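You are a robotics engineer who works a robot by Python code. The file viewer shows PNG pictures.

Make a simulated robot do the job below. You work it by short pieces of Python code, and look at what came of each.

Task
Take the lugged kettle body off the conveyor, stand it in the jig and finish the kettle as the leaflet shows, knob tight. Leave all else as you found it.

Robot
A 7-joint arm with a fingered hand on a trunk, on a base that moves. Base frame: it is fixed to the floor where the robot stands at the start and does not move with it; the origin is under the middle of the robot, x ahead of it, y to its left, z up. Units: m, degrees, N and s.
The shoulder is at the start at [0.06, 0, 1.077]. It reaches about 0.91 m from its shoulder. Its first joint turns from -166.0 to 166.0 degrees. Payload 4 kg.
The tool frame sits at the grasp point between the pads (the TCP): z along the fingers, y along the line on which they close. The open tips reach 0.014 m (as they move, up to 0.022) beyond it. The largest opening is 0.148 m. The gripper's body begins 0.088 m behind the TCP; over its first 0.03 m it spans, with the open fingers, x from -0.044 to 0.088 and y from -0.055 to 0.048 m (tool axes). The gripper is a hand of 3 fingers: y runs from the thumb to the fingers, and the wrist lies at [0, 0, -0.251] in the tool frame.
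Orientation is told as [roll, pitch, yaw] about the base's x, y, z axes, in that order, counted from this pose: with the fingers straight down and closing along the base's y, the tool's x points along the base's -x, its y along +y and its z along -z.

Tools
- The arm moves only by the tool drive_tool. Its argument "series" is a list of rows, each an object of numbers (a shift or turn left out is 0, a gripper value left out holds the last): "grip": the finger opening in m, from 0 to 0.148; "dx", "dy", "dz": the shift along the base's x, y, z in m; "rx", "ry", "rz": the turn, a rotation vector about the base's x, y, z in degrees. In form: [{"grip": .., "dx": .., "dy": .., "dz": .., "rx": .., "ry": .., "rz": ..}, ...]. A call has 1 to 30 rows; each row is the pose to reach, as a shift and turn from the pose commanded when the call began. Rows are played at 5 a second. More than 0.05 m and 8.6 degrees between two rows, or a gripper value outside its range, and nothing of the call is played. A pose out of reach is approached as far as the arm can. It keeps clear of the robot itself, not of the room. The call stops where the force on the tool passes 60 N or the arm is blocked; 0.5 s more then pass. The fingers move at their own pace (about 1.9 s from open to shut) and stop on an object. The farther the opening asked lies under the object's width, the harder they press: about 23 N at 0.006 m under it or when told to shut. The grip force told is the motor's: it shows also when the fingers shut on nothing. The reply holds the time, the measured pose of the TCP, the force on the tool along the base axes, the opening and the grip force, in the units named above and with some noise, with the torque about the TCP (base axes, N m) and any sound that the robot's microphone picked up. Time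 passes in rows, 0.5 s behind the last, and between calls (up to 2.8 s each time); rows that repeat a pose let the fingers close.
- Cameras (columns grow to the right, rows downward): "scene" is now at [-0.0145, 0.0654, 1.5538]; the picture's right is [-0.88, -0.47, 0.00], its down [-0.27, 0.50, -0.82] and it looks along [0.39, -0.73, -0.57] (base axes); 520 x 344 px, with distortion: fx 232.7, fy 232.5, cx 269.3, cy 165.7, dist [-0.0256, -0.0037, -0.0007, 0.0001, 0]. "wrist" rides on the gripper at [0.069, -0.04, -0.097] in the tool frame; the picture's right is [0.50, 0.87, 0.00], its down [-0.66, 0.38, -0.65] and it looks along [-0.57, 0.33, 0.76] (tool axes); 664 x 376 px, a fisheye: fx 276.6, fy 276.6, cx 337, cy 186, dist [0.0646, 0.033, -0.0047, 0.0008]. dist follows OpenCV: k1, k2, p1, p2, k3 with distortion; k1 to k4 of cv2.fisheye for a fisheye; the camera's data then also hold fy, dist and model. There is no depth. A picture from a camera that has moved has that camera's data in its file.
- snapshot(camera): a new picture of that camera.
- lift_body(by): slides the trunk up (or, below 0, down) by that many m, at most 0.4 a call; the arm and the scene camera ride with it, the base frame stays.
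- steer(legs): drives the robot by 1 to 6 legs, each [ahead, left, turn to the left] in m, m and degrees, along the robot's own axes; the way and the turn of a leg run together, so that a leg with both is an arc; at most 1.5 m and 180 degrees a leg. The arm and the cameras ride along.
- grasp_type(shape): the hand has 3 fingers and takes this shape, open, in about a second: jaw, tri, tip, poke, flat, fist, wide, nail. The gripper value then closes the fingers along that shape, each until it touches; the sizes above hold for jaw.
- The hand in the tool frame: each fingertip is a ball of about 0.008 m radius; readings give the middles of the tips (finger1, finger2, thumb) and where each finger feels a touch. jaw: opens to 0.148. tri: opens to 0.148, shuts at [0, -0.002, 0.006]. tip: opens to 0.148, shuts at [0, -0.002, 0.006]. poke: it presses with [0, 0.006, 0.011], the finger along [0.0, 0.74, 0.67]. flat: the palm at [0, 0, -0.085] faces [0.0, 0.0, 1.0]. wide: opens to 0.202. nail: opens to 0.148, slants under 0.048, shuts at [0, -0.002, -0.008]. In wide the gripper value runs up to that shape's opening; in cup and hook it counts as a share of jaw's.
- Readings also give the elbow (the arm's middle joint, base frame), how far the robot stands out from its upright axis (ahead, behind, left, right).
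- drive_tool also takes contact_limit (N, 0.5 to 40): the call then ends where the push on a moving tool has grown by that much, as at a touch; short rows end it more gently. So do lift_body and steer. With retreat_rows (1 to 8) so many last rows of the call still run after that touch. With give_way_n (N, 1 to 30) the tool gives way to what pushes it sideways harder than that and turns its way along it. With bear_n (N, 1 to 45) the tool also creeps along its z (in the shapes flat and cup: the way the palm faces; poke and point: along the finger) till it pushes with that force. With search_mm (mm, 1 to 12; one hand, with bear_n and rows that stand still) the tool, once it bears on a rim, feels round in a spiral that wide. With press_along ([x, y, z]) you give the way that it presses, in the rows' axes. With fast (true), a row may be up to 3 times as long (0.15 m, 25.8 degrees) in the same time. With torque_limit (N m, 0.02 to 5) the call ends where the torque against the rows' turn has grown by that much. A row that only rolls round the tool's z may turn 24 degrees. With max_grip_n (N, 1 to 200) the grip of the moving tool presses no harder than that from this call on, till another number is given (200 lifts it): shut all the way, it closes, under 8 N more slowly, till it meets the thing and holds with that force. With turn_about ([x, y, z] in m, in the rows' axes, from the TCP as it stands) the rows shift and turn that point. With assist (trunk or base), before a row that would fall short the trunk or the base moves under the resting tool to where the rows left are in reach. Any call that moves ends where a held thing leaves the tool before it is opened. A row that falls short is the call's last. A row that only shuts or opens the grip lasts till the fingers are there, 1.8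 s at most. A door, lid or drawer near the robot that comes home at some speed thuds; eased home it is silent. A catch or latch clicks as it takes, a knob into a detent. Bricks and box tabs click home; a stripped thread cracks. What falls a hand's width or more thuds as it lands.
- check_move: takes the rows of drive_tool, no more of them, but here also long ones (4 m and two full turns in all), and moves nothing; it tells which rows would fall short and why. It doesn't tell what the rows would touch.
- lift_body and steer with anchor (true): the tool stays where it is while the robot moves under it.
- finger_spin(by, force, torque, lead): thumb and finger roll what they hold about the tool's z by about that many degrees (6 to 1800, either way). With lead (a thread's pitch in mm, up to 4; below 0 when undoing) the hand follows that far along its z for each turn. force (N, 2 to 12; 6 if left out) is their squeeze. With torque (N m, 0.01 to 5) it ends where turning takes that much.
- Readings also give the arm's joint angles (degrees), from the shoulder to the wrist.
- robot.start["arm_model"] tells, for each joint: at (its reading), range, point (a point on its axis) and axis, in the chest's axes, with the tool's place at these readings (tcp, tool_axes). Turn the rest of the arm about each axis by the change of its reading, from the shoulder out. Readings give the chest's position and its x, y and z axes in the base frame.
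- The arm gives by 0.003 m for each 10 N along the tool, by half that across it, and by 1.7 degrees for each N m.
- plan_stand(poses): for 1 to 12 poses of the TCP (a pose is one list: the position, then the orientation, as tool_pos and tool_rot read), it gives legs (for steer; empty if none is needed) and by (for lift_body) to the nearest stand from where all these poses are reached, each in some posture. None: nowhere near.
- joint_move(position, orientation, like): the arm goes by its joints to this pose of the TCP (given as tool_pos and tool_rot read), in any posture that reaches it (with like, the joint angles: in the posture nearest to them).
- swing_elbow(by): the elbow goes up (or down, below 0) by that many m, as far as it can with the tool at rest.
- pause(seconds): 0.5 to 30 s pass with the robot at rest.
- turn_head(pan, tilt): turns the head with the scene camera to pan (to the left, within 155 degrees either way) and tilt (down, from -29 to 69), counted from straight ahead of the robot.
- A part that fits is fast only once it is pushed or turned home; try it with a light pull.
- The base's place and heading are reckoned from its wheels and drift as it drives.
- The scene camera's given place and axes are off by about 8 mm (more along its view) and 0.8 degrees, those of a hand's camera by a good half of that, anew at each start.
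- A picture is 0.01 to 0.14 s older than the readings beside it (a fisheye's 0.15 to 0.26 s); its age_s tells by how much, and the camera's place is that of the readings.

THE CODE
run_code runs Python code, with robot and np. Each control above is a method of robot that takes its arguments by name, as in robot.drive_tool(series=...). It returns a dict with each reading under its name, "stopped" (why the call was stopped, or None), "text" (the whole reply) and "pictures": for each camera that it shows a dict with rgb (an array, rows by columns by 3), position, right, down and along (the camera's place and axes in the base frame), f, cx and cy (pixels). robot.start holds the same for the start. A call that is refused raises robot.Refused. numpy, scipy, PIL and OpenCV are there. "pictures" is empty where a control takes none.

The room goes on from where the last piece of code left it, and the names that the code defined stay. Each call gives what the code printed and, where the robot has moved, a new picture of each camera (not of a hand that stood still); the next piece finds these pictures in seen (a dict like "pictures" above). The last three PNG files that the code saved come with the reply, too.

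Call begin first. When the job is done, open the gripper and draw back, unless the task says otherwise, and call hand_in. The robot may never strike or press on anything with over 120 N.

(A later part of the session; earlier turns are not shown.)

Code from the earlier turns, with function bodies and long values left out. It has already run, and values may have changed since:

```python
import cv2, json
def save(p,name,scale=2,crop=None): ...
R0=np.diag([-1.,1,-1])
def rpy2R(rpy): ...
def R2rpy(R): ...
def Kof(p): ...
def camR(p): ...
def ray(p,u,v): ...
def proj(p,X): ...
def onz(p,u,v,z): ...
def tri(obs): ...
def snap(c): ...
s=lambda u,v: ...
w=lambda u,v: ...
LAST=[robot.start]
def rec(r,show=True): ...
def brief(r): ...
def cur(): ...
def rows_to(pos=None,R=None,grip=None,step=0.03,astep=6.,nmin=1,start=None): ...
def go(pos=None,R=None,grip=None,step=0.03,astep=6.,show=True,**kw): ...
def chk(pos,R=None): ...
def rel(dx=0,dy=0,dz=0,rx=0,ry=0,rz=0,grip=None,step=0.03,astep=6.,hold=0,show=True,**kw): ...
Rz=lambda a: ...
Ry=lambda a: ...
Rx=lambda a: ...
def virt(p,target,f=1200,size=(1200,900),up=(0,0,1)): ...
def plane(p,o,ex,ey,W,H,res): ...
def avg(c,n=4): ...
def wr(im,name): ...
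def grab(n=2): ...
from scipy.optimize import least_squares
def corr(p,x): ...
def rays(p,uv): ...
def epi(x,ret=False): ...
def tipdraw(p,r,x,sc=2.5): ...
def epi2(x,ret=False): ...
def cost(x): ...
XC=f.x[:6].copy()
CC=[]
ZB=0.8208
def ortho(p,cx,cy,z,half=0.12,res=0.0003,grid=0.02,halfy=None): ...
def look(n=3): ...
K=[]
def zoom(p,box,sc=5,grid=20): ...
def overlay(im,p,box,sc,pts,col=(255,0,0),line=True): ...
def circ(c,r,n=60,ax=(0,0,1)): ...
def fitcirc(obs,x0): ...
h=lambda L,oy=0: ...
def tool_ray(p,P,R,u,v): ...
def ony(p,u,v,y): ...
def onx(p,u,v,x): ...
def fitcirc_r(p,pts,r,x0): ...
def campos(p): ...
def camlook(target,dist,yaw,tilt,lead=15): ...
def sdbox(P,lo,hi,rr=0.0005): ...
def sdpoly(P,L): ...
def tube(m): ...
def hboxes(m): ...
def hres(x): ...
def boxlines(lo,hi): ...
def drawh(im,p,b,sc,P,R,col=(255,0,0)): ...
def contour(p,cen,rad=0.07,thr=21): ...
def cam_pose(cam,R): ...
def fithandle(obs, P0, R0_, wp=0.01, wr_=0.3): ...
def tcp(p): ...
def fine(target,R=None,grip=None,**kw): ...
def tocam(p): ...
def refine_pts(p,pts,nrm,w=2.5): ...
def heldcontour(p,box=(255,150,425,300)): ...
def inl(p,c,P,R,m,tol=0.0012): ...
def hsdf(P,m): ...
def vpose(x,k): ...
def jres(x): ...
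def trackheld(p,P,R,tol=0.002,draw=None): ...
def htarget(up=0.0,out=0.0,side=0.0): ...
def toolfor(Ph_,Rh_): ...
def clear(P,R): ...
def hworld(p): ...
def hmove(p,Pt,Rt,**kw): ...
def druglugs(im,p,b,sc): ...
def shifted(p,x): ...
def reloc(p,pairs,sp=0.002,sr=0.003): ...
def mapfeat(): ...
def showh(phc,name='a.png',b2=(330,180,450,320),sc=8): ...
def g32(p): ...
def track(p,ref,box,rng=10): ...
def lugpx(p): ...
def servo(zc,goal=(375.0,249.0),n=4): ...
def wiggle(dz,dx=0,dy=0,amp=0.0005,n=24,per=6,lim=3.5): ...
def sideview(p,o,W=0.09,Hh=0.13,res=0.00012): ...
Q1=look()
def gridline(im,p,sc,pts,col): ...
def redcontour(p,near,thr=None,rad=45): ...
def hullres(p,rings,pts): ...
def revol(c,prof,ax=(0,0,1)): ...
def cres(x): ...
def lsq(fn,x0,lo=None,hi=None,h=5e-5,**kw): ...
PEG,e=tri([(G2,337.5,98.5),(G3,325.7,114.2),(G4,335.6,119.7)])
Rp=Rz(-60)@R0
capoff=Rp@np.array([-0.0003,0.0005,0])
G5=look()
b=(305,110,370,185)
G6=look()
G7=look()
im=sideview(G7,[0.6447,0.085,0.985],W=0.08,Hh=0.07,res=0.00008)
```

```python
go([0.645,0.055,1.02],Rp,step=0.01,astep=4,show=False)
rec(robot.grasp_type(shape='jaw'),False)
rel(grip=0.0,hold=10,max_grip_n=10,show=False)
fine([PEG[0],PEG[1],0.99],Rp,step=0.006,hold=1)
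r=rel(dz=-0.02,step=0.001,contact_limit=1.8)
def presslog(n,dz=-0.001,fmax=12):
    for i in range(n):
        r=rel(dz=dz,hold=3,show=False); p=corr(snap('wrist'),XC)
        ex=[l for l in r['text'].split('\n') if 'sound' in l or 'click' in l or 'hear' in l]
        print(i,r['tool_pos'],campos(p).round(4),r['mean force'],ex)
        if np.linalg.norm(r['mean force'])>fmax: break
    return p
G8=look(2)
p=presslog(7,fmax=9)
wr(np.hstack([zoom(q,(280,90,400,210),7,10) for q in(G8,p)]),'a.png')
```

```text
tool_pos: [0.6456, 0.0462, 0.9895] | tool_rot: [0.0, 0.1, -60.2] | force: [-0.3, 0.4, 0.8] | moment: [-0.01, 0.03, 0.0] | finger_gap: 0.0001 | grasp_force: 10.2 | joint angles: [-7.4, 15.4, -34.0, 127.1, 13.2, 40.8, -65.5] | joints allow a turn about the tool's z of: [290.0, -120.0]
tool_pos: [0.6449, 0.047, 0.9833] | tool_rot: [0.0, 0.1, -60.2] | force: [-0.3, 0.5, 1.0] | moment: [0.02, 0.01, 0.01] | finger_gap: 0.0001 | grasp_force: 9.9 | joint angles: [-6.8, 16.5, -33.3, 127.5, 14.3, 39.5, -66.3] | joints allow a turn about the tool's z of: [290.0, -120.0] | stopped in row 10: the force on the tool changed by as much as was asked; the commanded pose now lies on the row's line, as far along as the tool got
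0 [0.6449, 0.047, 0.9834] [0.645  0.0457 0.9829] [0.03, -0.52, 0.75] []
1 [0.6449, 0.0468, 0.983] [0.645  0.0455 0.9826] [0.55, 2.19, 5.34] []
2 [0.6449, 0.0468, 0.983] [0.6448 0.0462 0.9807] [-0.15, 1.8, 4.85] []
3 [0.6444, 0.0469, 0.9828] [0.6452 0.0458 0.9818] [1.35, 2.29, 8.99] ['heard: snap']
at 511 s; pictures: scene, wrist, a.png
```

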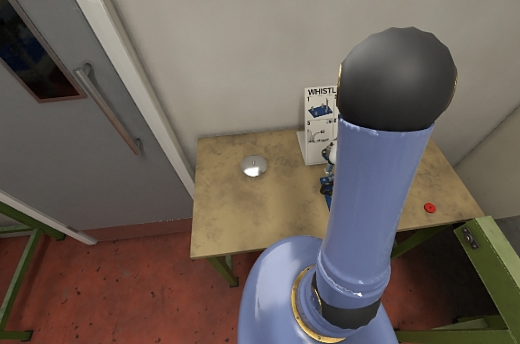

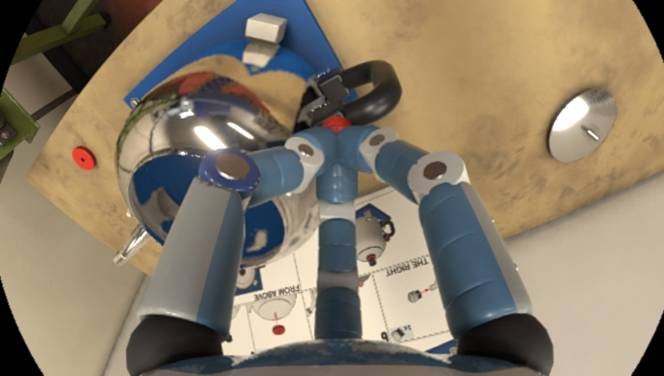

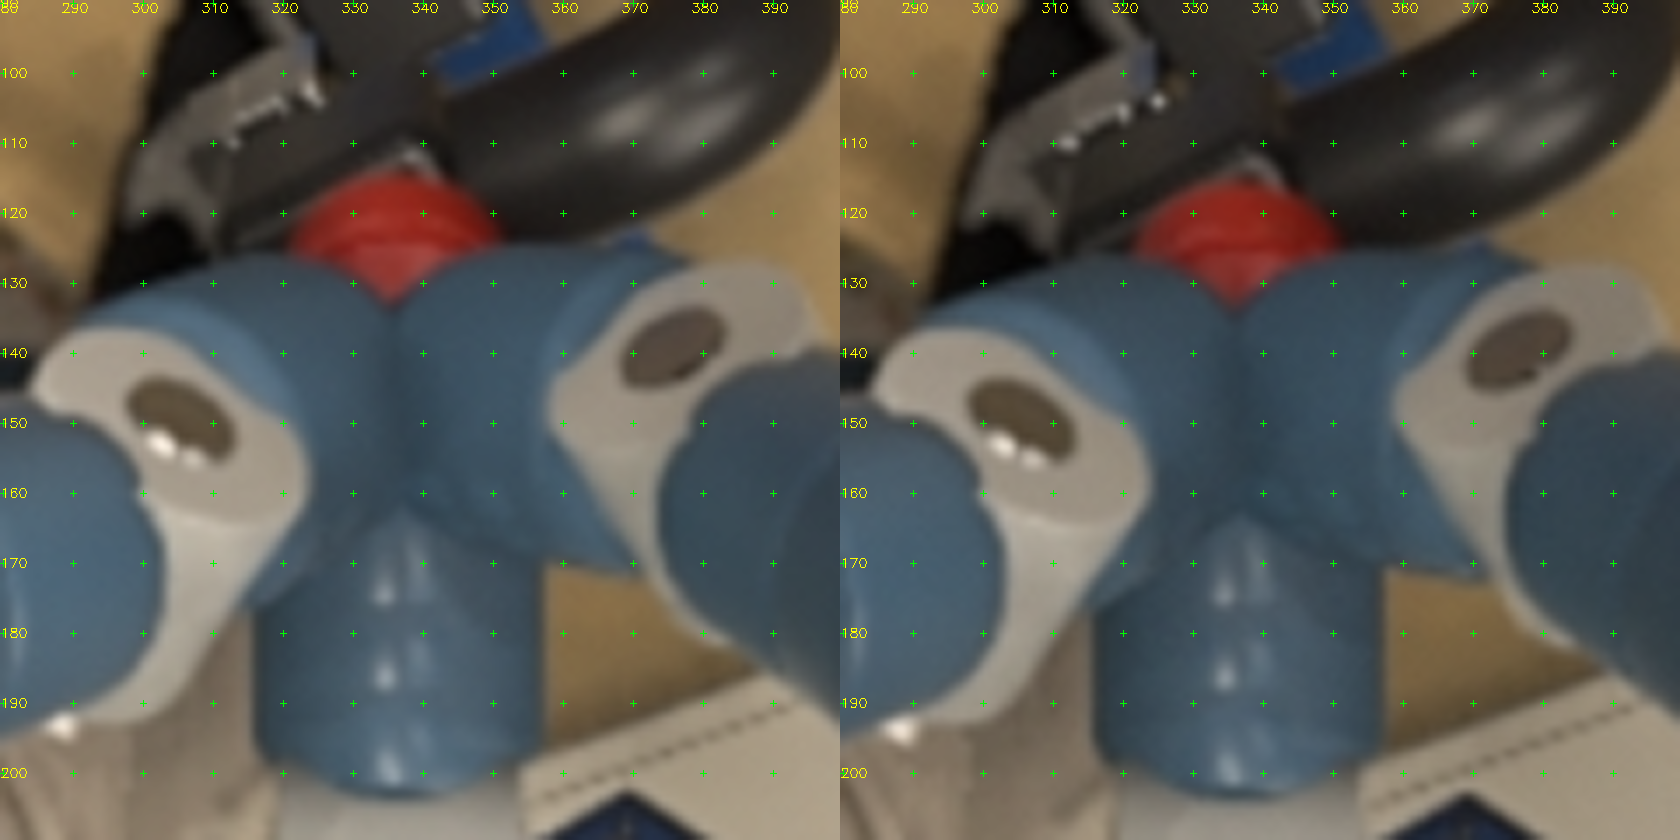

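```python
HEARD=[]
def rec(r,show=True):
    if 'tool_pos' in r: LAST[0]=r
    h=[l for l in r['text'].split('\n') if l.startswith('heard')]
    if h:
        HEARD.append((r.get('time'),h))
        if not show: print('**',r.get('time'),h)
    if show: brief(r)
    return r
p2_=presslog(6,fmax=17)
wr(np.hstack([zoom(q,(280,90,400,210),7,10) for q in(p,p2_)]),'a.png')
rel(dz=0.01,step=0.002,hold=1)
```

```text
0 [0.6445, 0.0462, 0.981] [0.6455 0.046  0.9815] [0.42, 2.99, 11.25] []
1 [0.6447, 0.0465, 0.9807] [0.6454 0.0461 0.9829] [0.4, 3.12, 14.4] []
2 [0.6448, 0.0471, 0.9817] [0.6448 0.0481 0.9817] [1.27, 3.64, 16.56] []
tool_pos: [0.6452, 0.0452, 0.9863] | tool_rot: [0.0, 0.1, -60.2] | force: [0.2, 0.4, 0.1] | moment: [0.0, 0.0, 0.0] | finger_gap: 0.0001 | grasp_force: 10.6 | joint angles: [-6.8, 16.0, -33.4, 127.4, 13.7, 40.0, -66.0] | joints allow a turn about the tool's z of: [290.0, -120.0]
at 515 s; pictures: scene, wrist, a.png
```

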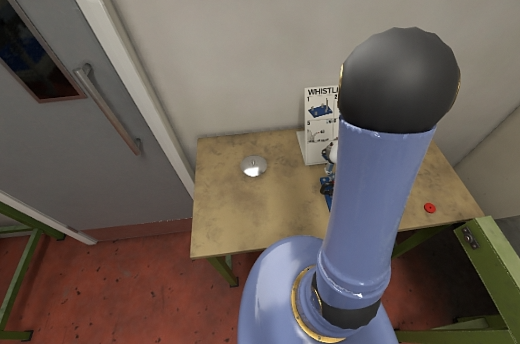

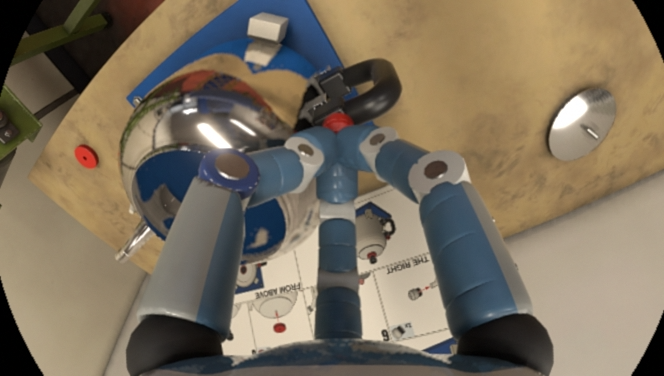

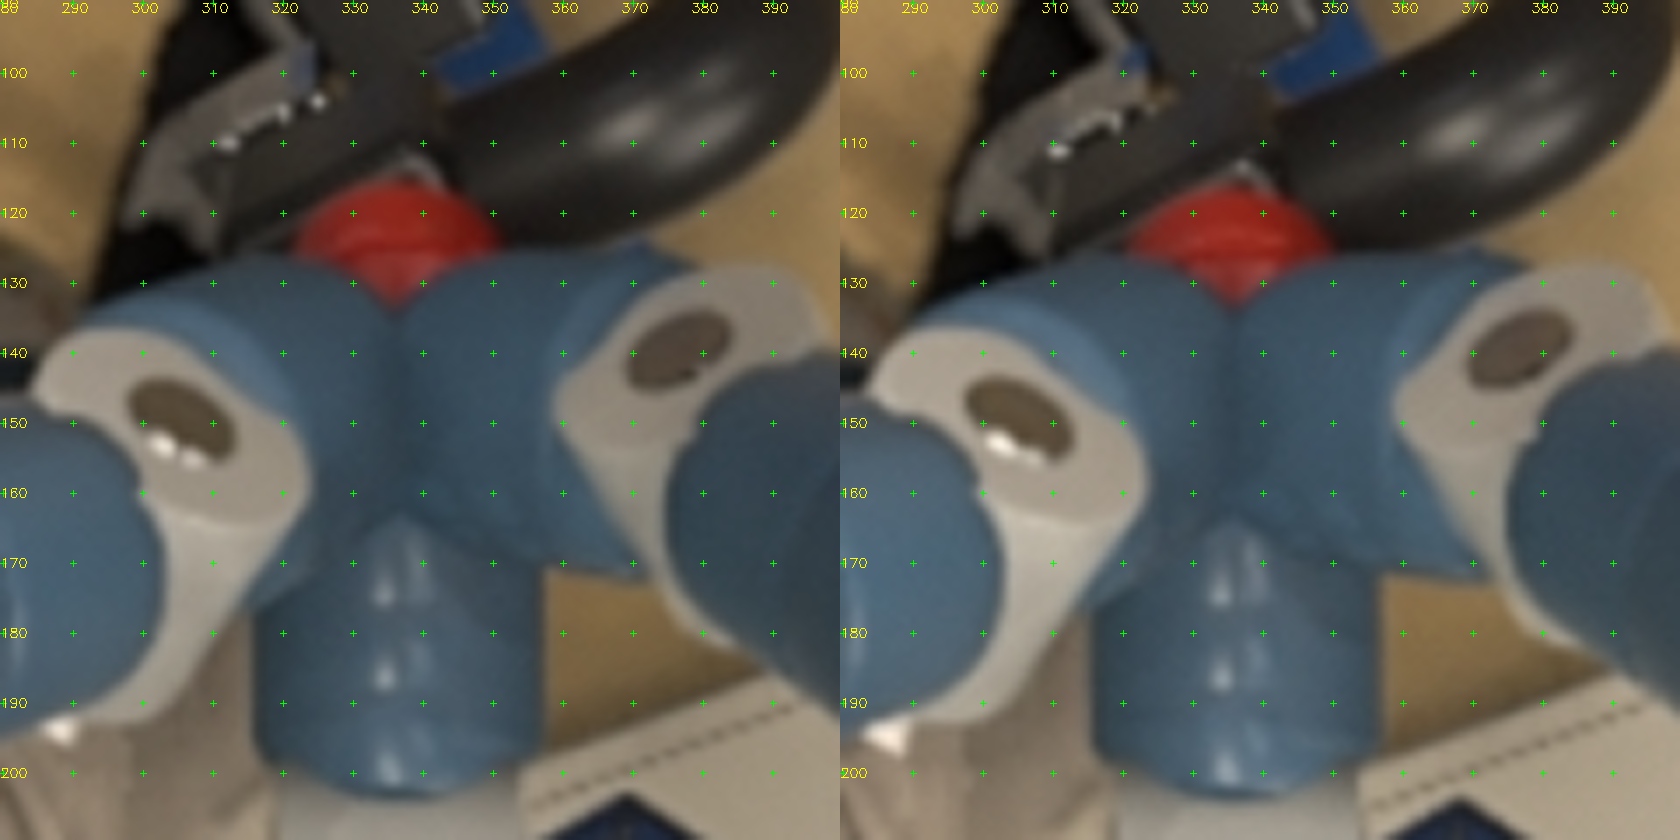

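```python
rel(dz=0.04,step=0.01,show=False)
rec(robot.grasp_type(shape='nail'),False)
rel(grip=0.027,hold=8,max_grip_n=5,show=False)
fine([PEG[0],PEG[1]+0.0003,0.975],Rp,step=0.006,hold=1,show=False)
r=rel(dz=-0.015,step=0.003,contact_limit=2.5,show=False)
r=rel(dz=-0.009,step=0.0007,contact_limit=2)
r=rel(grip=0.0,hold=8,max_grip_n=5)
ims=[look(2)]
for i in range(4):
    r=rel(dz=0.0012,hold=4,show=False); print(r['tool_pos'],r['mean force'],r['finger_gap'],r['stopped'])
    if r['mean force'][2]<-1.5: break
ims.append(look(2))
wr(np.hstack([(255*(zoom(q,(280,90,400,210),7,10)/255.)**0.7).astype(np.uint8) for q in ims]),'a.png')
```

```text
tool_pos: [0.6458, 0.0455, 0.9557] | tool_rot: [-0.2, 0.1, -59.8] | force: [0.2, 0.8, 0.7] | moment: [0.0, 0.02, -0.02] | finger_gap: 0.0277 | grasp_force: 0.1 | touch: [-, -, [-0.0064, -0.0341, -0.0092]] | joint angles: [-3.5, 20.3, -29.9, 128.6, 17.4, 35.1, -69.5] | joints allow a turn about the tool's z of: [290.0, -180.0] | stopped in row 9: the force on the tool changed by as much as was asked; the commanded pose now lies on the row's line, as far along as the tool got
tool_pos: [0.6458, 0.0455, 0.9555] | tool_rot: [-0.2, 0.1, -59.7] | force: [-0.3, 1.2, -0.2] | mean force: [-0.3, 0.47, 0.3] | moment: [-0.02, -0.01, -0.01] | finger_gap: 0.0142 | grasp_force: 3.4 | touch: [[0.0078, 0.0039, -0.0079], [-0.0051, 0.0038, -0.0082], [0.0013, -0.0099, -0.0083]] | joint angles: [-3.4, 20.3, -29.9, 128.7, 17.5, 35.0, -69.6] | joints allow a turn about the tool's z of: [290.0, -180.0]
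[0.645, 0.0458, 0.9567] [-0.12, -0.26, -1.38] 0.0137 None
[0.6448, 0.0452, 0.9586] [-0.25, -0.98, -2.08] 0.0133 None
at 533 s; pictures: scene, wrist, a.png
```

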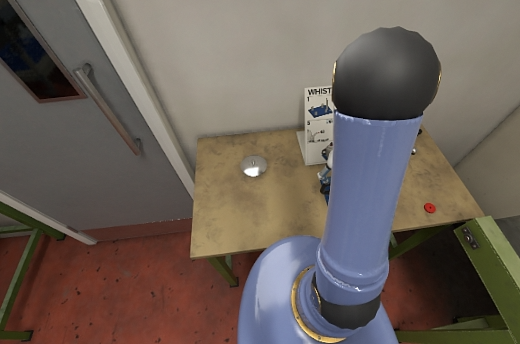

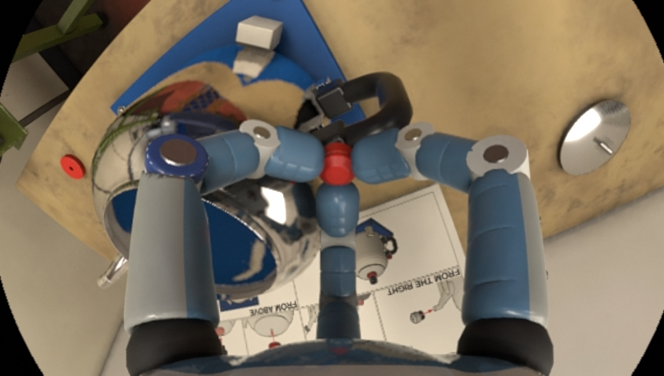

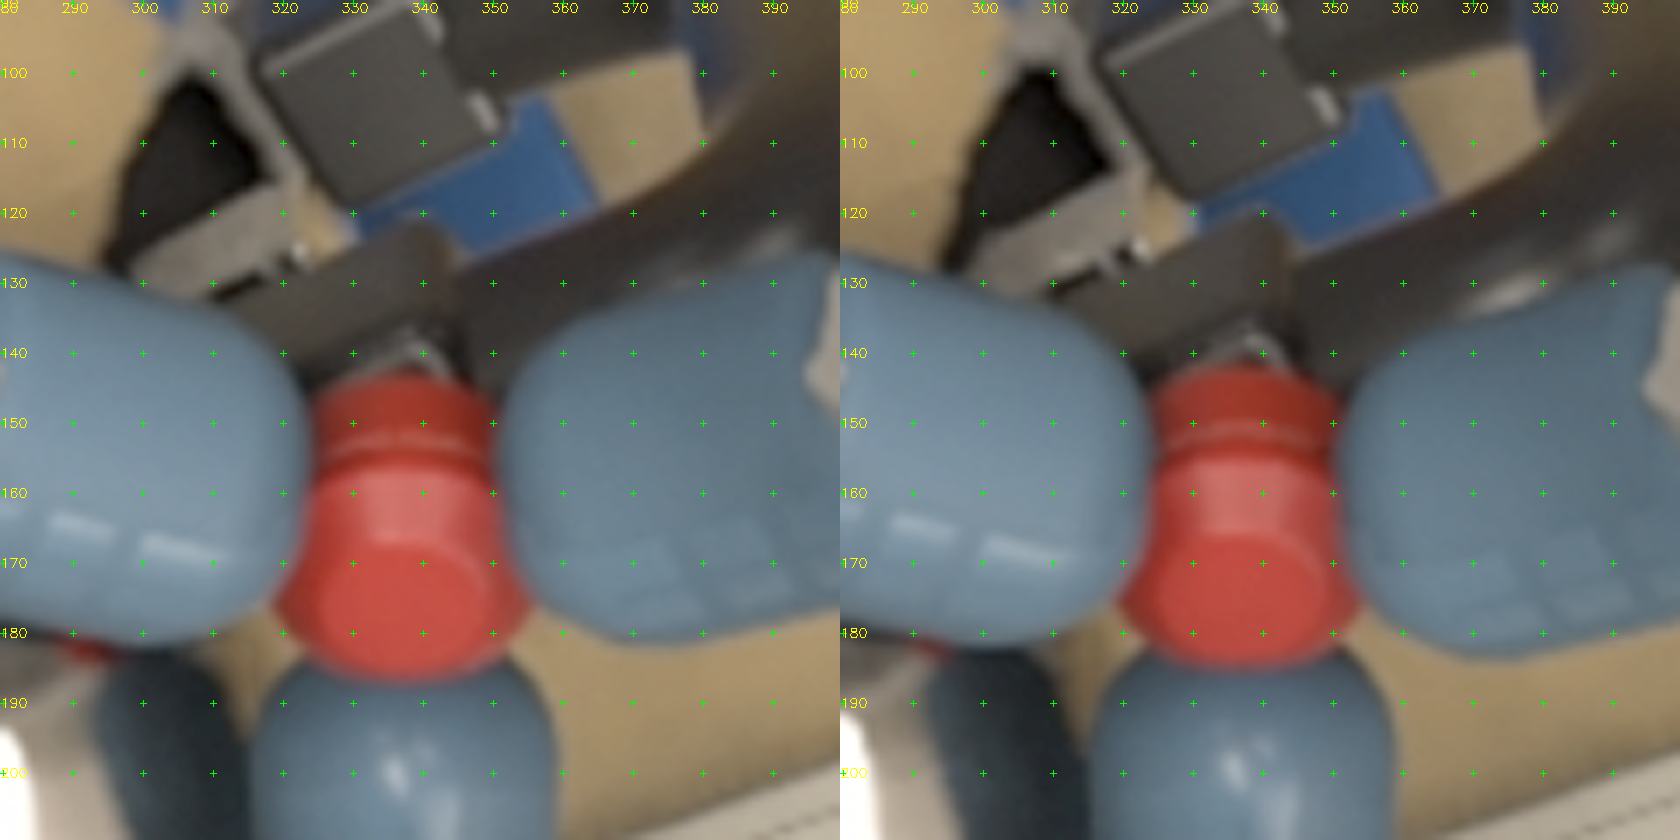

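```python
rel(dz=-0.0022,hold=2,show=False)
rel(grip=0.023,hold=4,max_grip_n=200,show=False)
rel(dz=0.02,step=0.004,show=False)
rel(dz=0.07,step=0.015,show=False)
rec(robot.grasp_type(shape='jaw'),False)
go([0.64,-0.12,1.10],Rz(-120)@R0)
Q3=look()
print('conv leg foot',onz(Q1,390,209,0.0),onz(CC[2],195,51,0.0),onz(CC[7],444,24,0))
print('rail corner',tri([(K[0],499.5,23),(K[1],425,197.5)]))
print(onz(K[1],472,10,0.925),onz(K[1],437,10,0.925))
wr(cv2.resize(Q3['rgb'],None,fx=2,fy=2,interpolation=cv2.INTER_CUBIC),'a.png')
```

```text
tool_pos: [0.6396, -0.119, 1.0977] | tool_rot: [0.4, 0.1, -120.0] | force: [0.6, 0.0, 0.6] | moment: [-0.04, 0.0, -0.02] | finger_gap: 0.1469 | grasp_force: 0.0 | joint angles: [5.6, 21.5, -48.3, 100.7, 17.8, 65.4, -29.4] | joints allow a turn about the tool's z of: [240.0, -150.0]
conv leg foot [ 0.14125313 -0.36686499  0.        ] [ 0.14408172 -0.37531065  0.        ] [ 0.13367146 -0.37010596  0.        ]
rail corner (array([ 0.4003, -0.403 ,  0.9967]), [0.0124, 0.0124])
[ 0.14900686 -0.36279881  0.925     ] [ 0.15432309 -0.40662605  0.925     ]
at 543 s; pictures: scene, wrist, a.png
```

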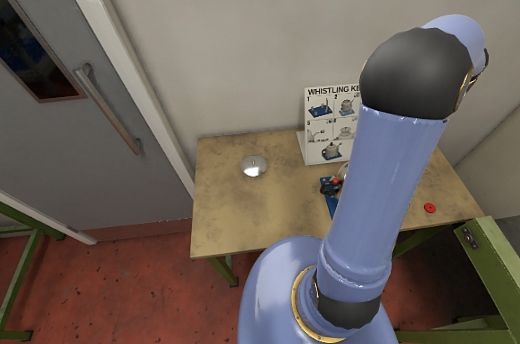

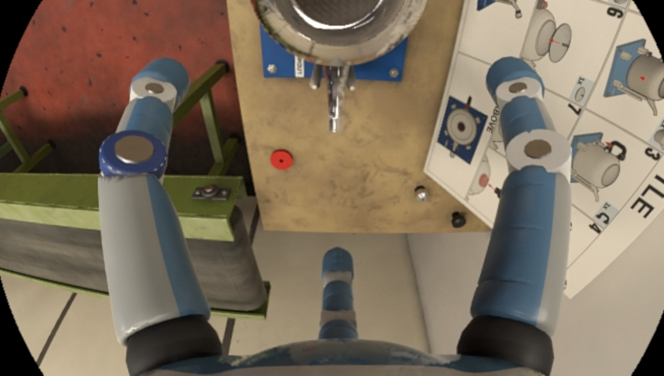

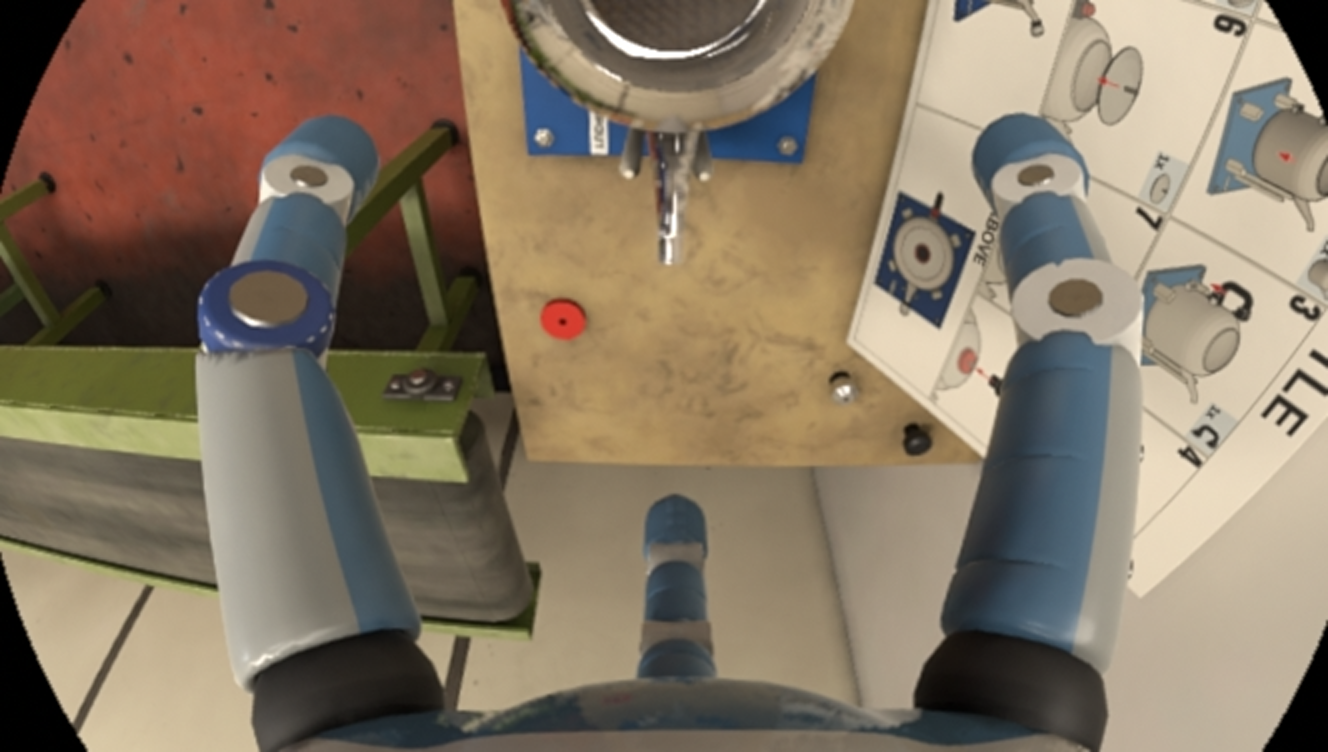

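```python
r=rec(robot.steer(legs=[[0.0,-0.195,0]])); print(r['robot x, y, heading'],r['stands out'],r['chest position'])
rec(robot.turn_head(pan=-35,tilt=52),False)
wc=np.array([0.7985,-0.3772,0.834])
go([0.72,-0.38,1.0],Rz(-30)@R0,grip=0.09,show=False)
WV=[]
for P,R in(([0.74,-0.385,0.885],Ry(-10)@Rz(-30)),([0.765,-0.40,0.90],Rz(-10)@Rz(20)),([0.76,-0.365,0.90],Rz(-85))):
    go(P,R@R0,step=0.02); WV.append(look())
ims=[]
for p in WV:
    u,v=proj(p,wc)[0].astype(int); ims.append(zoom(p,(u-32,v-36,u+32,v+36),10,10))
wr(np.hstack(ims),'a.png')
```

```text
tool_pos: [0.6407, -0.3124, 1.0984] | tool_rot: [0.4, 0.1, -119.9] | force: [0.9, 0.2, -0.3] | moment: [0.03, 0.01, 0.02] | finger_gap: 0.1469 | grasp_force: 0.1 | joint angles: [5.5, 21.5, -48.3, 100.8, 17.8, 65.3, -29.4]
[0.2685, -0.0112, 0.1] [0.455, 0.32, 0.325, 0.393] [0.2691, -0.0122, 1.1469]
tool_pos: [0.7412, -0.3862, 0.8856] | tool_rot: [5.1, -8.8, -30.8] | force: [-0.2, 0.1, 0.0] | moment: [0.01, 0.01, 0.0] | finger_gap: 0.0897 | grasp_force: 0.0 | joint angles: [36.5, 49.6, -13.2, 87.9, 27.6, 39.1, -125.0] | joints allow a turn about the tool's z of: [320.0, -100.0]
tool_pos: [0.7635, -0.3992, 0.901] | tool_rot: [0.1, 0.3, 10.1] | force: [0.3, 0.5, 0.5] | moment: [-0.03, 0.02, 0.04] | finger_gap: 0.0897 | grasp_force: 0.2 | joint angles: [36.2, 56.1, -10.0, 69.4, 10.0, 55.6, -147.6] | joints allow a turn about the tool's z of: [340.0, -60.0]
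tool_pos: [0.761, -0.3651, 0.8989] | tool_rot: [0.0, -0.2, -85.1] | force: [-0.5, -0.2, 0.3] | moment: [-0.01, 0.0, 0.01] | finger_gap: 0.0897 | grasp_force: 0.0 | joint angles: [20.6, 55.7, -31.2, 78.3, 31.5, 54.6, -63.8] | joints allow a turn about the tool's z of: [250.0, -160.0]
at 558 s; pictures: scene, wrist, a.png
```

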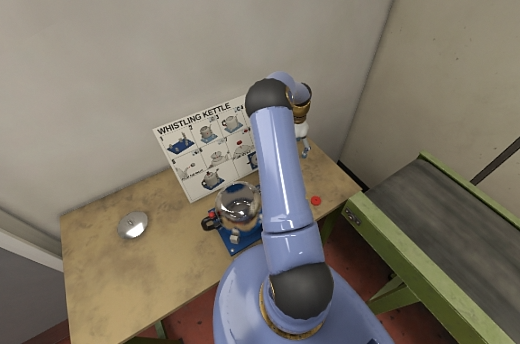

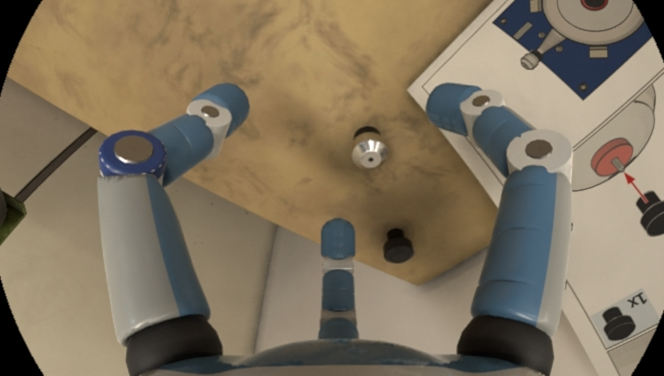

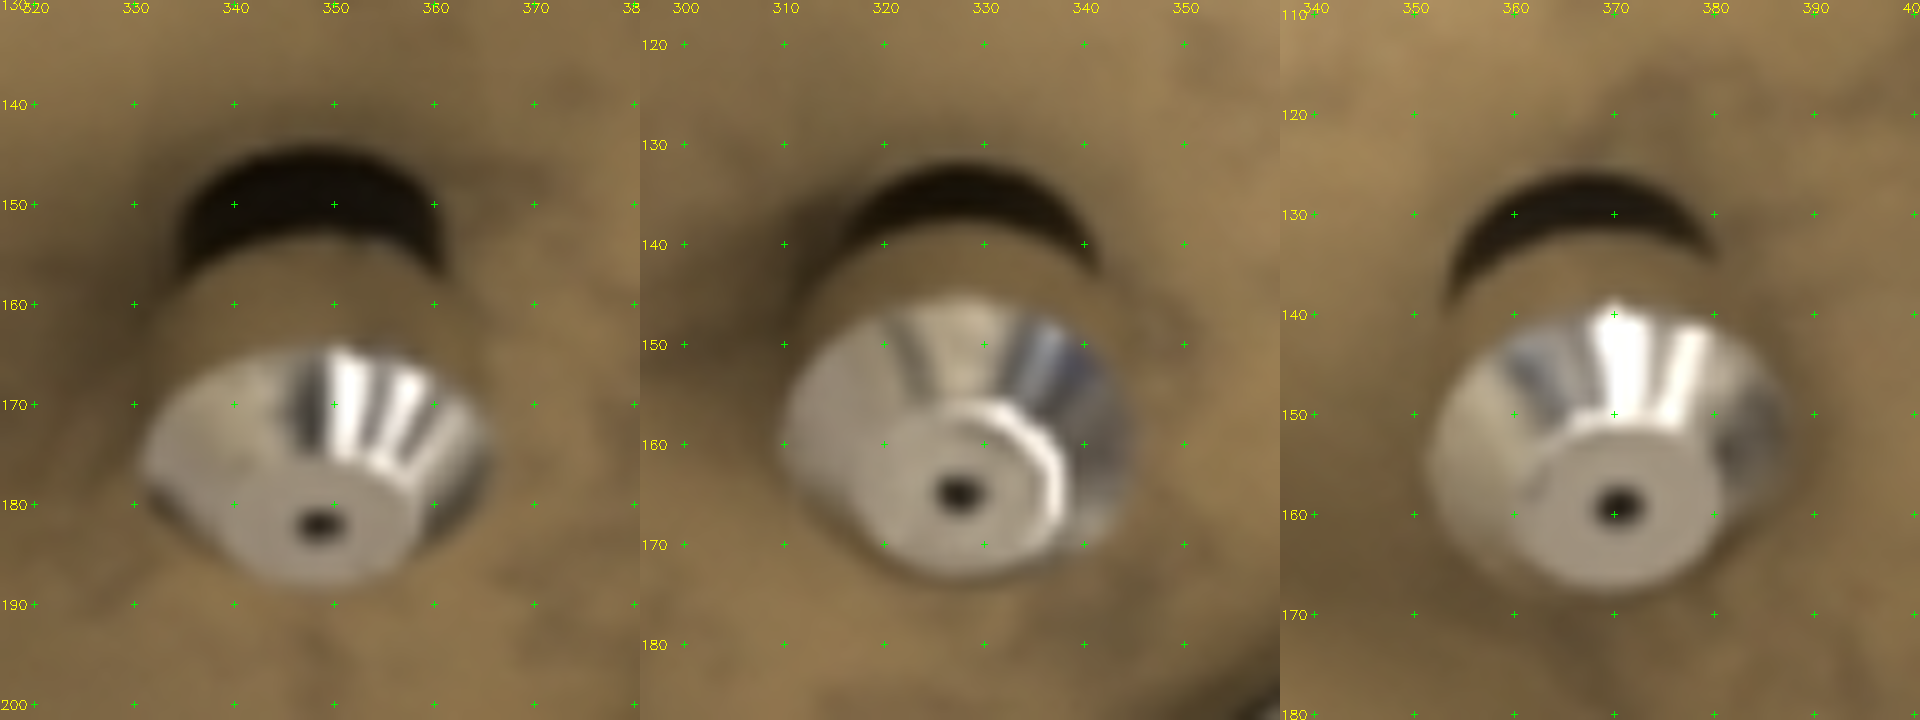

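```python
WT,e=tri([(WV[0],348.5,182),(WV[1],327.6,165),(WV[2],370.5,159.2)]); print(WT,e)
def ringfit(obs,z0,r0):
    def res(x):
        return np.array([np.hypot(*(onz(p,u,v,x[0])-WT)[:2])-x[1] for p,L in obs for u,v in L])
    f=least_squares(res,[z0,r0]); return (f.x[0]-ZB).round(4),f.x[1].round(4),abs(f.fun).max().round(4)
print('base',ringfit([(WV[0],[(348,144.2),(334.7,153),(360.7,153)]),(WV[1],[(328,131.8)]),(WV[2],[(367.5,125.8)])],0.821,0.01))
print('cone base',ringfit([(WV[0],[(348,164.2),(330.5,176),(366,175)]),(WV[1],[(327.5,145),(309.7,159),(345.5,159)]),(WV[2],[(370,139.3),(351.2,155),(388,153)])],0.84,0.012))
for p,(u,v) in zip(WV,((348,153),(328,137.6),(368,131.6))):
    o,d=ray(p,u,v); t=np.linspace(0.05,0.3,2000); X=o+d*t[:,None]; k=np.argmax(np.hypot(*(X-WT)[:,:2].T)<0.0122); print('chrome lower edge',X[k,2]-ZB)
print('leaflet corner',onz(WV[2],408,91,ZB))
KT,e=tri([(WV[2],398,249),(Q3,458.5,221)]); print(KT,e)
```

```text
[ 0.7979 -0.3782  0.85  ] [0.0005, 0.0003, 0.0004]
base (np.float64(0.0009), np.float64(0.0098), np.float64(0.0004))
cone base (np.float64(0.0238), np.float64(0.0125), np.float64(0.0007))
chrome lower edge 0.012270486833675265
chrome lower edge 0.01350866012764329
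chrome lower edge 0.014234718134812474
leaflet corner [ 0.79849899 -0.33274513  0.8208    ]
[ 0.8844 -0.4423  0.8505] [0.0011, 0.0011]
at 558 s; pictures: none, as the robot has not moved
```

```python
p=look(3); wr(p['rgb'],'a.png')
s=snap('scene'); wr(s['rgb'],'b.png')
print(cur())
```

```text
(array([ 0.7611, -0.3652,  0.8991]), array([[-8.71552118e-02,  9.96194698e-01,  3.04230317e-04],
       [ 9.96188629e-01,  8.71557427e-02, -3.47736843e-03],
       [-3.49065142e-03,  0.00000000e+00, -9.99993908e-01]]))
at 558 s; pictures: scene, wrist, a.png, b.png
```

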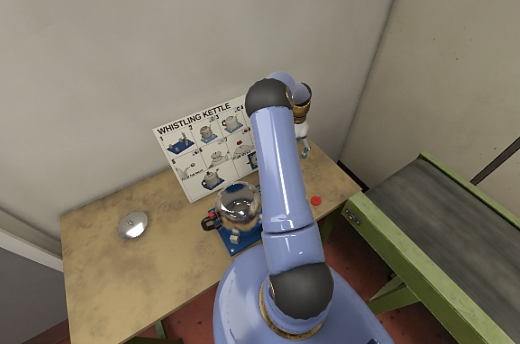

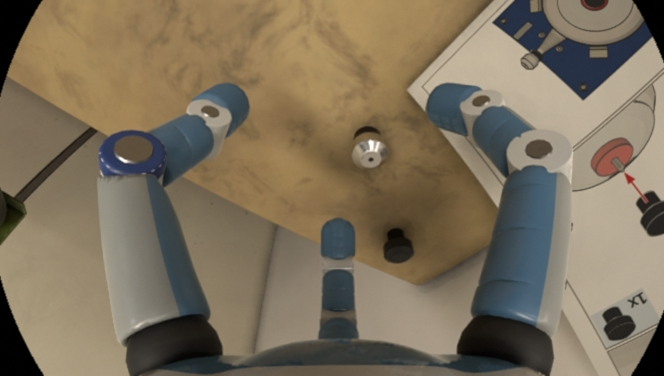

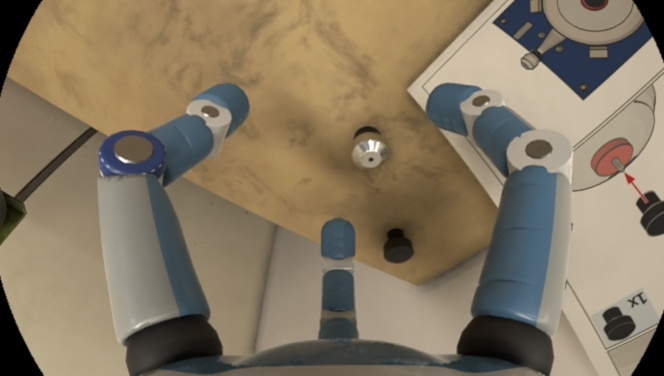

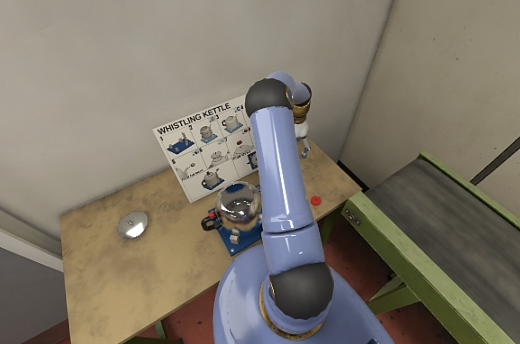

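```python
def axR(a,c):
    a=np.array(a,float);a/=np.linalg.norm(a); c=np.array(c,float); c=c-a*(a@c); c/=np.linalg.norm(c)
    t=np.radians(30.1); x=c*np.cos(t)+np.cross(a,c)*np.sin(t); y=np.cross(a,x); return np.c_[x,y,a]
A0=np.array([0,np.cos(np.radians(25)),-np.sin(np.radians(25))])
TIP=np.array([0.640,-0.171,0.978])
rel(dx=-0.05,dz=0.09)
for c in ([-1,0,0],[-1,0.5,1],[0,0.4,1],[1,0.5,1]):
    print(c); chk(TIP-A0*0.05,axR(A0,c))
```

```text
tool_pos: [0.7103, -0.3622, 0.9908] | tool_rot: [0.0, -0.3, -85.0] | force: [-1.2, -0.5, -0.2] | moment: [0.01, 0.01, -0.01] | finger_gap: 0.0897 | grasp_force: 0.0 | joint angles: [19.5, 41.4, -34.7, 87.6, 25.9, 58.9, -65.9] | joints allow a turn about the tool's z of: [260.0, -160.0]
[-1, 0, 0]
every row is in reach
fingertips at the last pose, as now bent (base frame): [[0.614, -0.195, 1.036], [0.693, -0.214, 0.994], [0.613, -0.233, 0.953]]
[-1, 0.5, 1]
every row is in reach
fingertips at the last pose, as now bent (base frame): [[0.656, -0.193, 1.04], [0.675, -0.231, 0.959], [0.588, -0.219, 0.985]]
[0, 0.4, 1]
every row is in reach
fingertips at the last pose, as now bent (base frame): [[0.685, -0.203, 1.018], [0.639, -0.236, 0.947], [0.594, -0.203, 1.019]]
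[1, 0.5, 1]
every row is in reach
fingertips at the last pose, as now bent (base frame): [[0.691, -0.219, 0.985], [0.604, -0.23, 0.959], [0.624, -0.193, 1.04]]
at 560 s; pictures: scene, wrist
```

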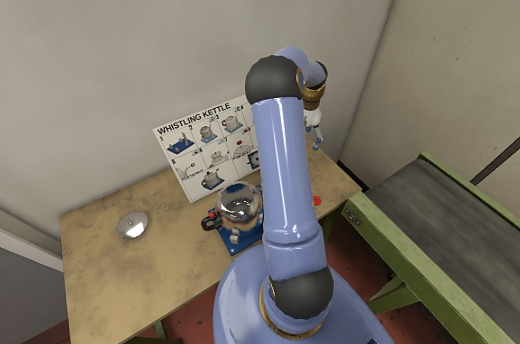

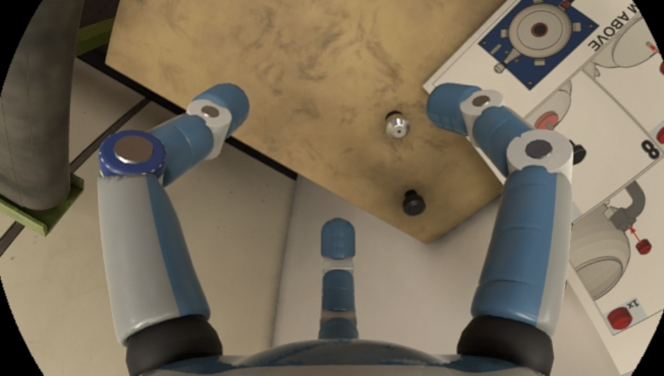

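```python
go(TIP-A0*0.09+[0,0,0.01],axR(A0,[-1,0.5,1]))
go(TIP-A0*0.03,axR(A0,[-1,0,0]),contact_limit=5)
S1=look(4); wr(zoom(S1,(230,40,450,220),4),'a.png')
print(proj(S1,TIP))
```

```text
tool_pos: [0.6403, -0.2544, 1.0244] | tool_rot: [23.6, 63.0, -63.6] | force: [0.8, 0.3, -0.1] | moment: [-0.02, 0.04, 0.05] | finger_gap: 0.0898 | grasp_force: 0.0 | joint angles: [48.0, 55.8, -14.2, 75.7, 38.6, 112.0, -81.9] | joints allow a turn about the tool's z of: [250.0, -160.0]
tool_pos: [0.6395, -0.1998, 0.99] | tool_rot: [61.5, 26.9, -14.1] | force: [0.3, 0.3, -1.1] | moment: [0.0, 0.0, -0.01] | finger_gap: 0.0898 | grasp_force: 0.1 | joint angles: [55.7, 51.8, 3.6, 89.4, 31.6, 95.9, -125.8] | joints allow a turn about the tool's z of: [320.0, -120.0]
[[336.45513009 130.61637075]]
at 566 s; pictures: scene, wrist, a.png
```

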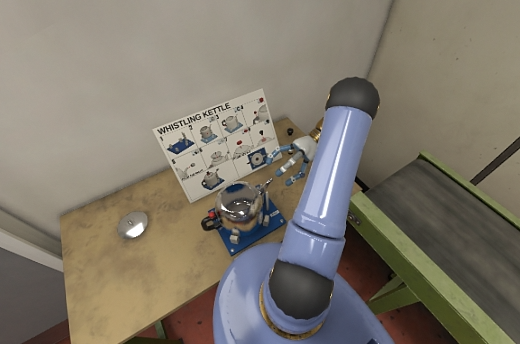

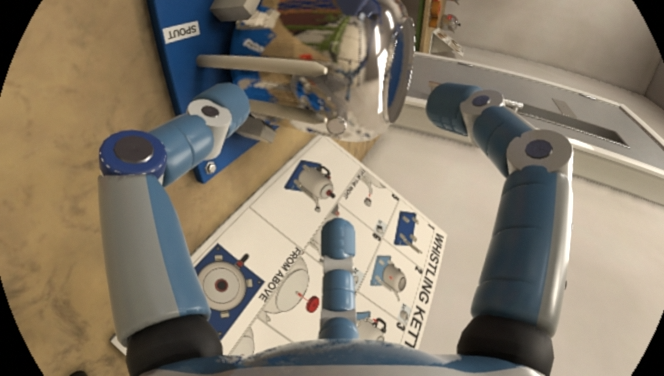

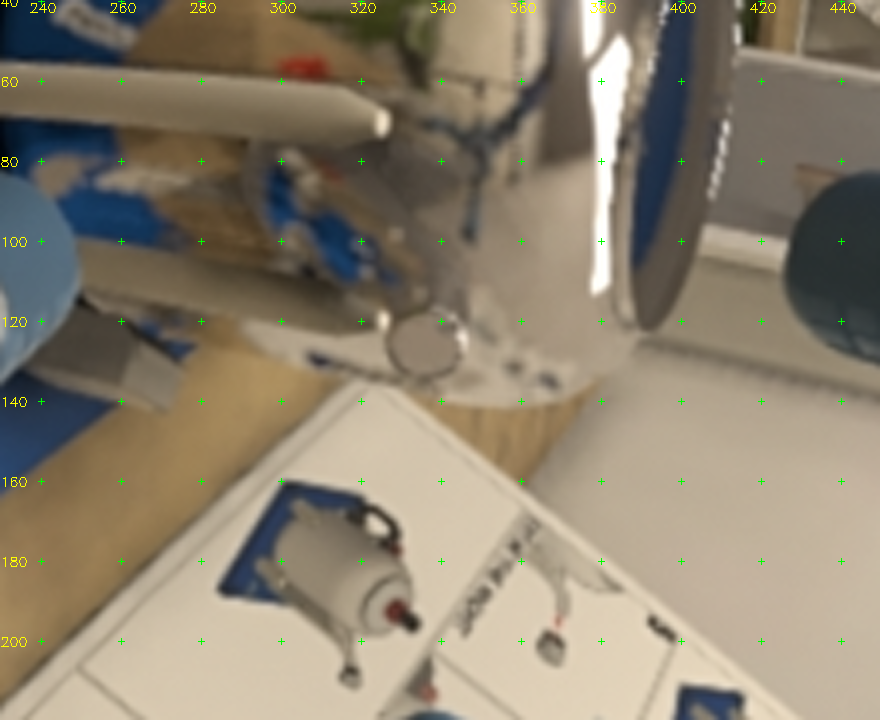

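```python
SV=[S1]
ims=[]
def crop(p,X,h=40,sc=7):
    u,v=proj(p,X)[0].round().astype(int); box=np.array([max(u-h,0),max(v-h,0),max(u-h,0)+2*h,max(v-h,0)+2*h]); return zoom(p,box,sc,10),box
for c in ([-1,0,0],[0,0.4,1],[1,0.3,0.6]):
    go(TIP-A0*0.008,axR(A0,c),contact_limit=3,astep=8)
    p=look(5); SV.append(p)
ims=[crop(p,TIP,35,7)[0] for p in SV]
wr(np.vstack([np.hstack(ims[:2]),np.hstack(ims[2:])]),'a.png')
```

```text
tool_pos: [0.6393, -0.1777, 0.9818] | tool_rot: [61.5, 26.9, -14.0] | force: [-0.4, 0.2, 0.0] | moment: [0.0, -0.02, 0.03] | finger_gap: 0.0898 | grasp_force: 0.0 | joint angles: [54.8, 50.9, 4.2, 93.7, 32.3, 92.3, -126.7] | joints allow a turn about the tool's z of: [320.0, -120.0]
tool_pos: [0.6396, -0.1779, 0.9833] | tool_rot: [-47.1, 51.9, -144.3] | force: [0.1, -0.1, 0.6] | moment: [0.04, 0.02, 0.03] | finger_gap: 0.0898 | grasp_force: 0.0 | joint angles: [40.7, 52.4, -15.7, 93.4, 42.1, 99.7, -46.0] | joints allow a turn about the tool's z of: [230.0, -210.0]
tool_pos: [0.6421, -0.1783, 0.9786] | tool_rot: [-65.3, 3.3, -178.1] | force: [0.4, 0.4, -0.5] | moment: [-0.03, -0.02, -0.01] | finger_gap: 0.0898 | grasp_force: 0.0 | joint angles: [34.0, 55.1, -25.1, 92.4, 46.4, 104.3, 5.9] | joints allow a turn about the tool's z of: [170.0, -270.0]
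at 574 s; pictures: scene, wrist, a.png
```

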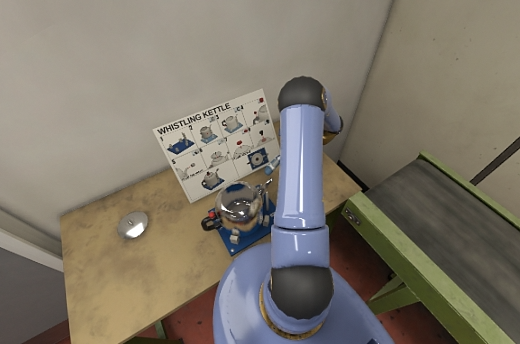

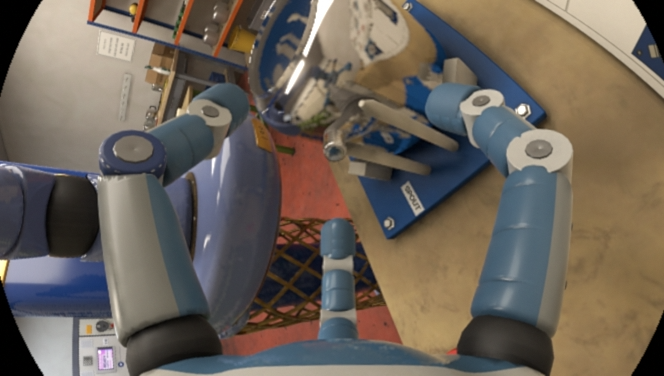

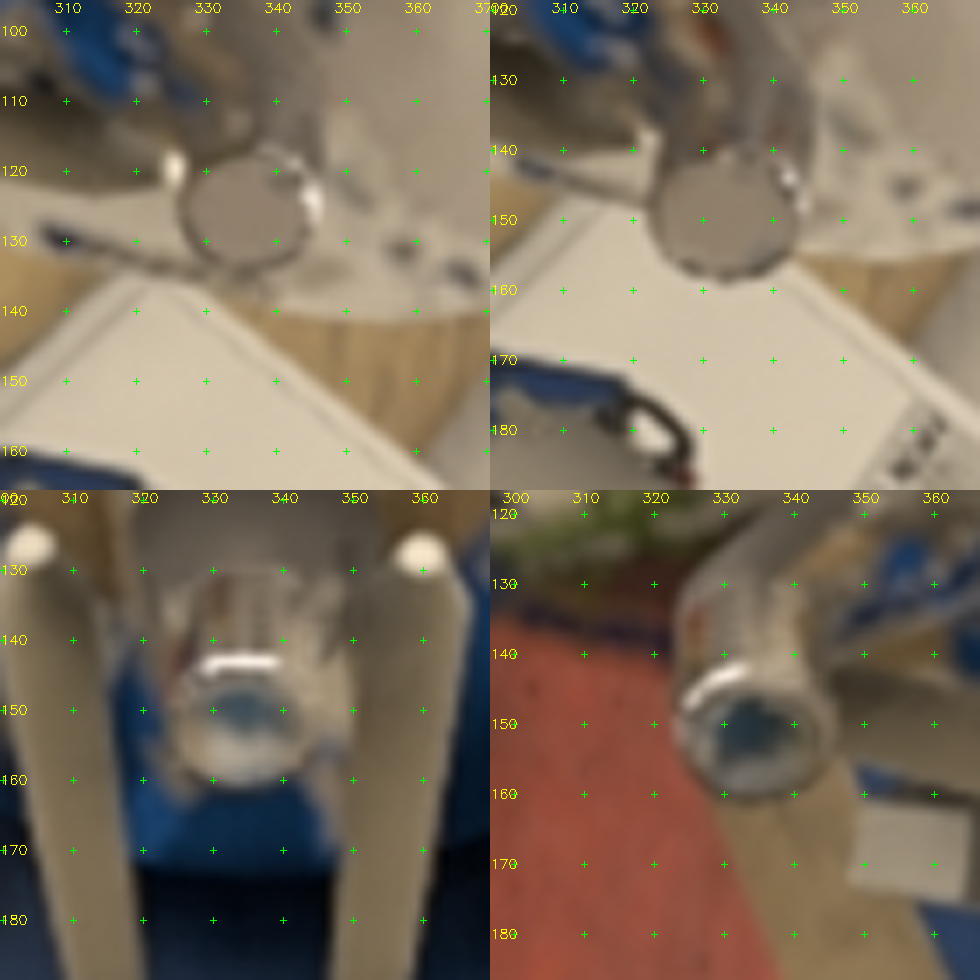

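```python
uv=[(335.6,125.6),(333.2,149.0),(334.2,152.2),(334.4,151.8)]
TP,res=tri([(p,)+q for p,q in zip(SV,uv)]); print(TP,res)
for p,q in zip(SV,uv): print(proj(p,TP).round(1),q, np.linalg.norm(TP-p['position']).round(4))
def axv(el,az): 
    return np.array([np.sin(np.radians(az))*np.cos(np.radians(el)),np.cos(np.radians(az))*np.cos(np.radians(el)),-np.sin(np.radians(el))])
def showsp(TP,A,r=0.0052,views=SV):
    ims=[]
    for p in views:
        im,box=crop(p,TP+A*0.005,30,8)
        for h in (0,0.008,0.016): overlay(im,p,box,8,circ(TP+A*h,r,48,A),(255,0,0) if h==0 else (0,255,255))
        ims.append(im)
    return ims
ims=showsp(TP,axv(25,1.5))
wr(np.vstack([np.hstack(ims[:2]),np.hstack(ims[2:])]),'a.png')
```

```text
[ 0.6392 -0.1688  0.9759] [0.0008, 0.0001, 0.0006, 0.0008]
[[334.7 126.8]] (335.6, 125.6) 0.1533
[[333. 149.]] (333.2, 149.0) 0.1338
[[333.  152.2]] (334.2, 152.2) 0.1359
[[333.2 150.6]] (334.4, 151.8) 0.1358
at 574 s; pictures: a.png
```

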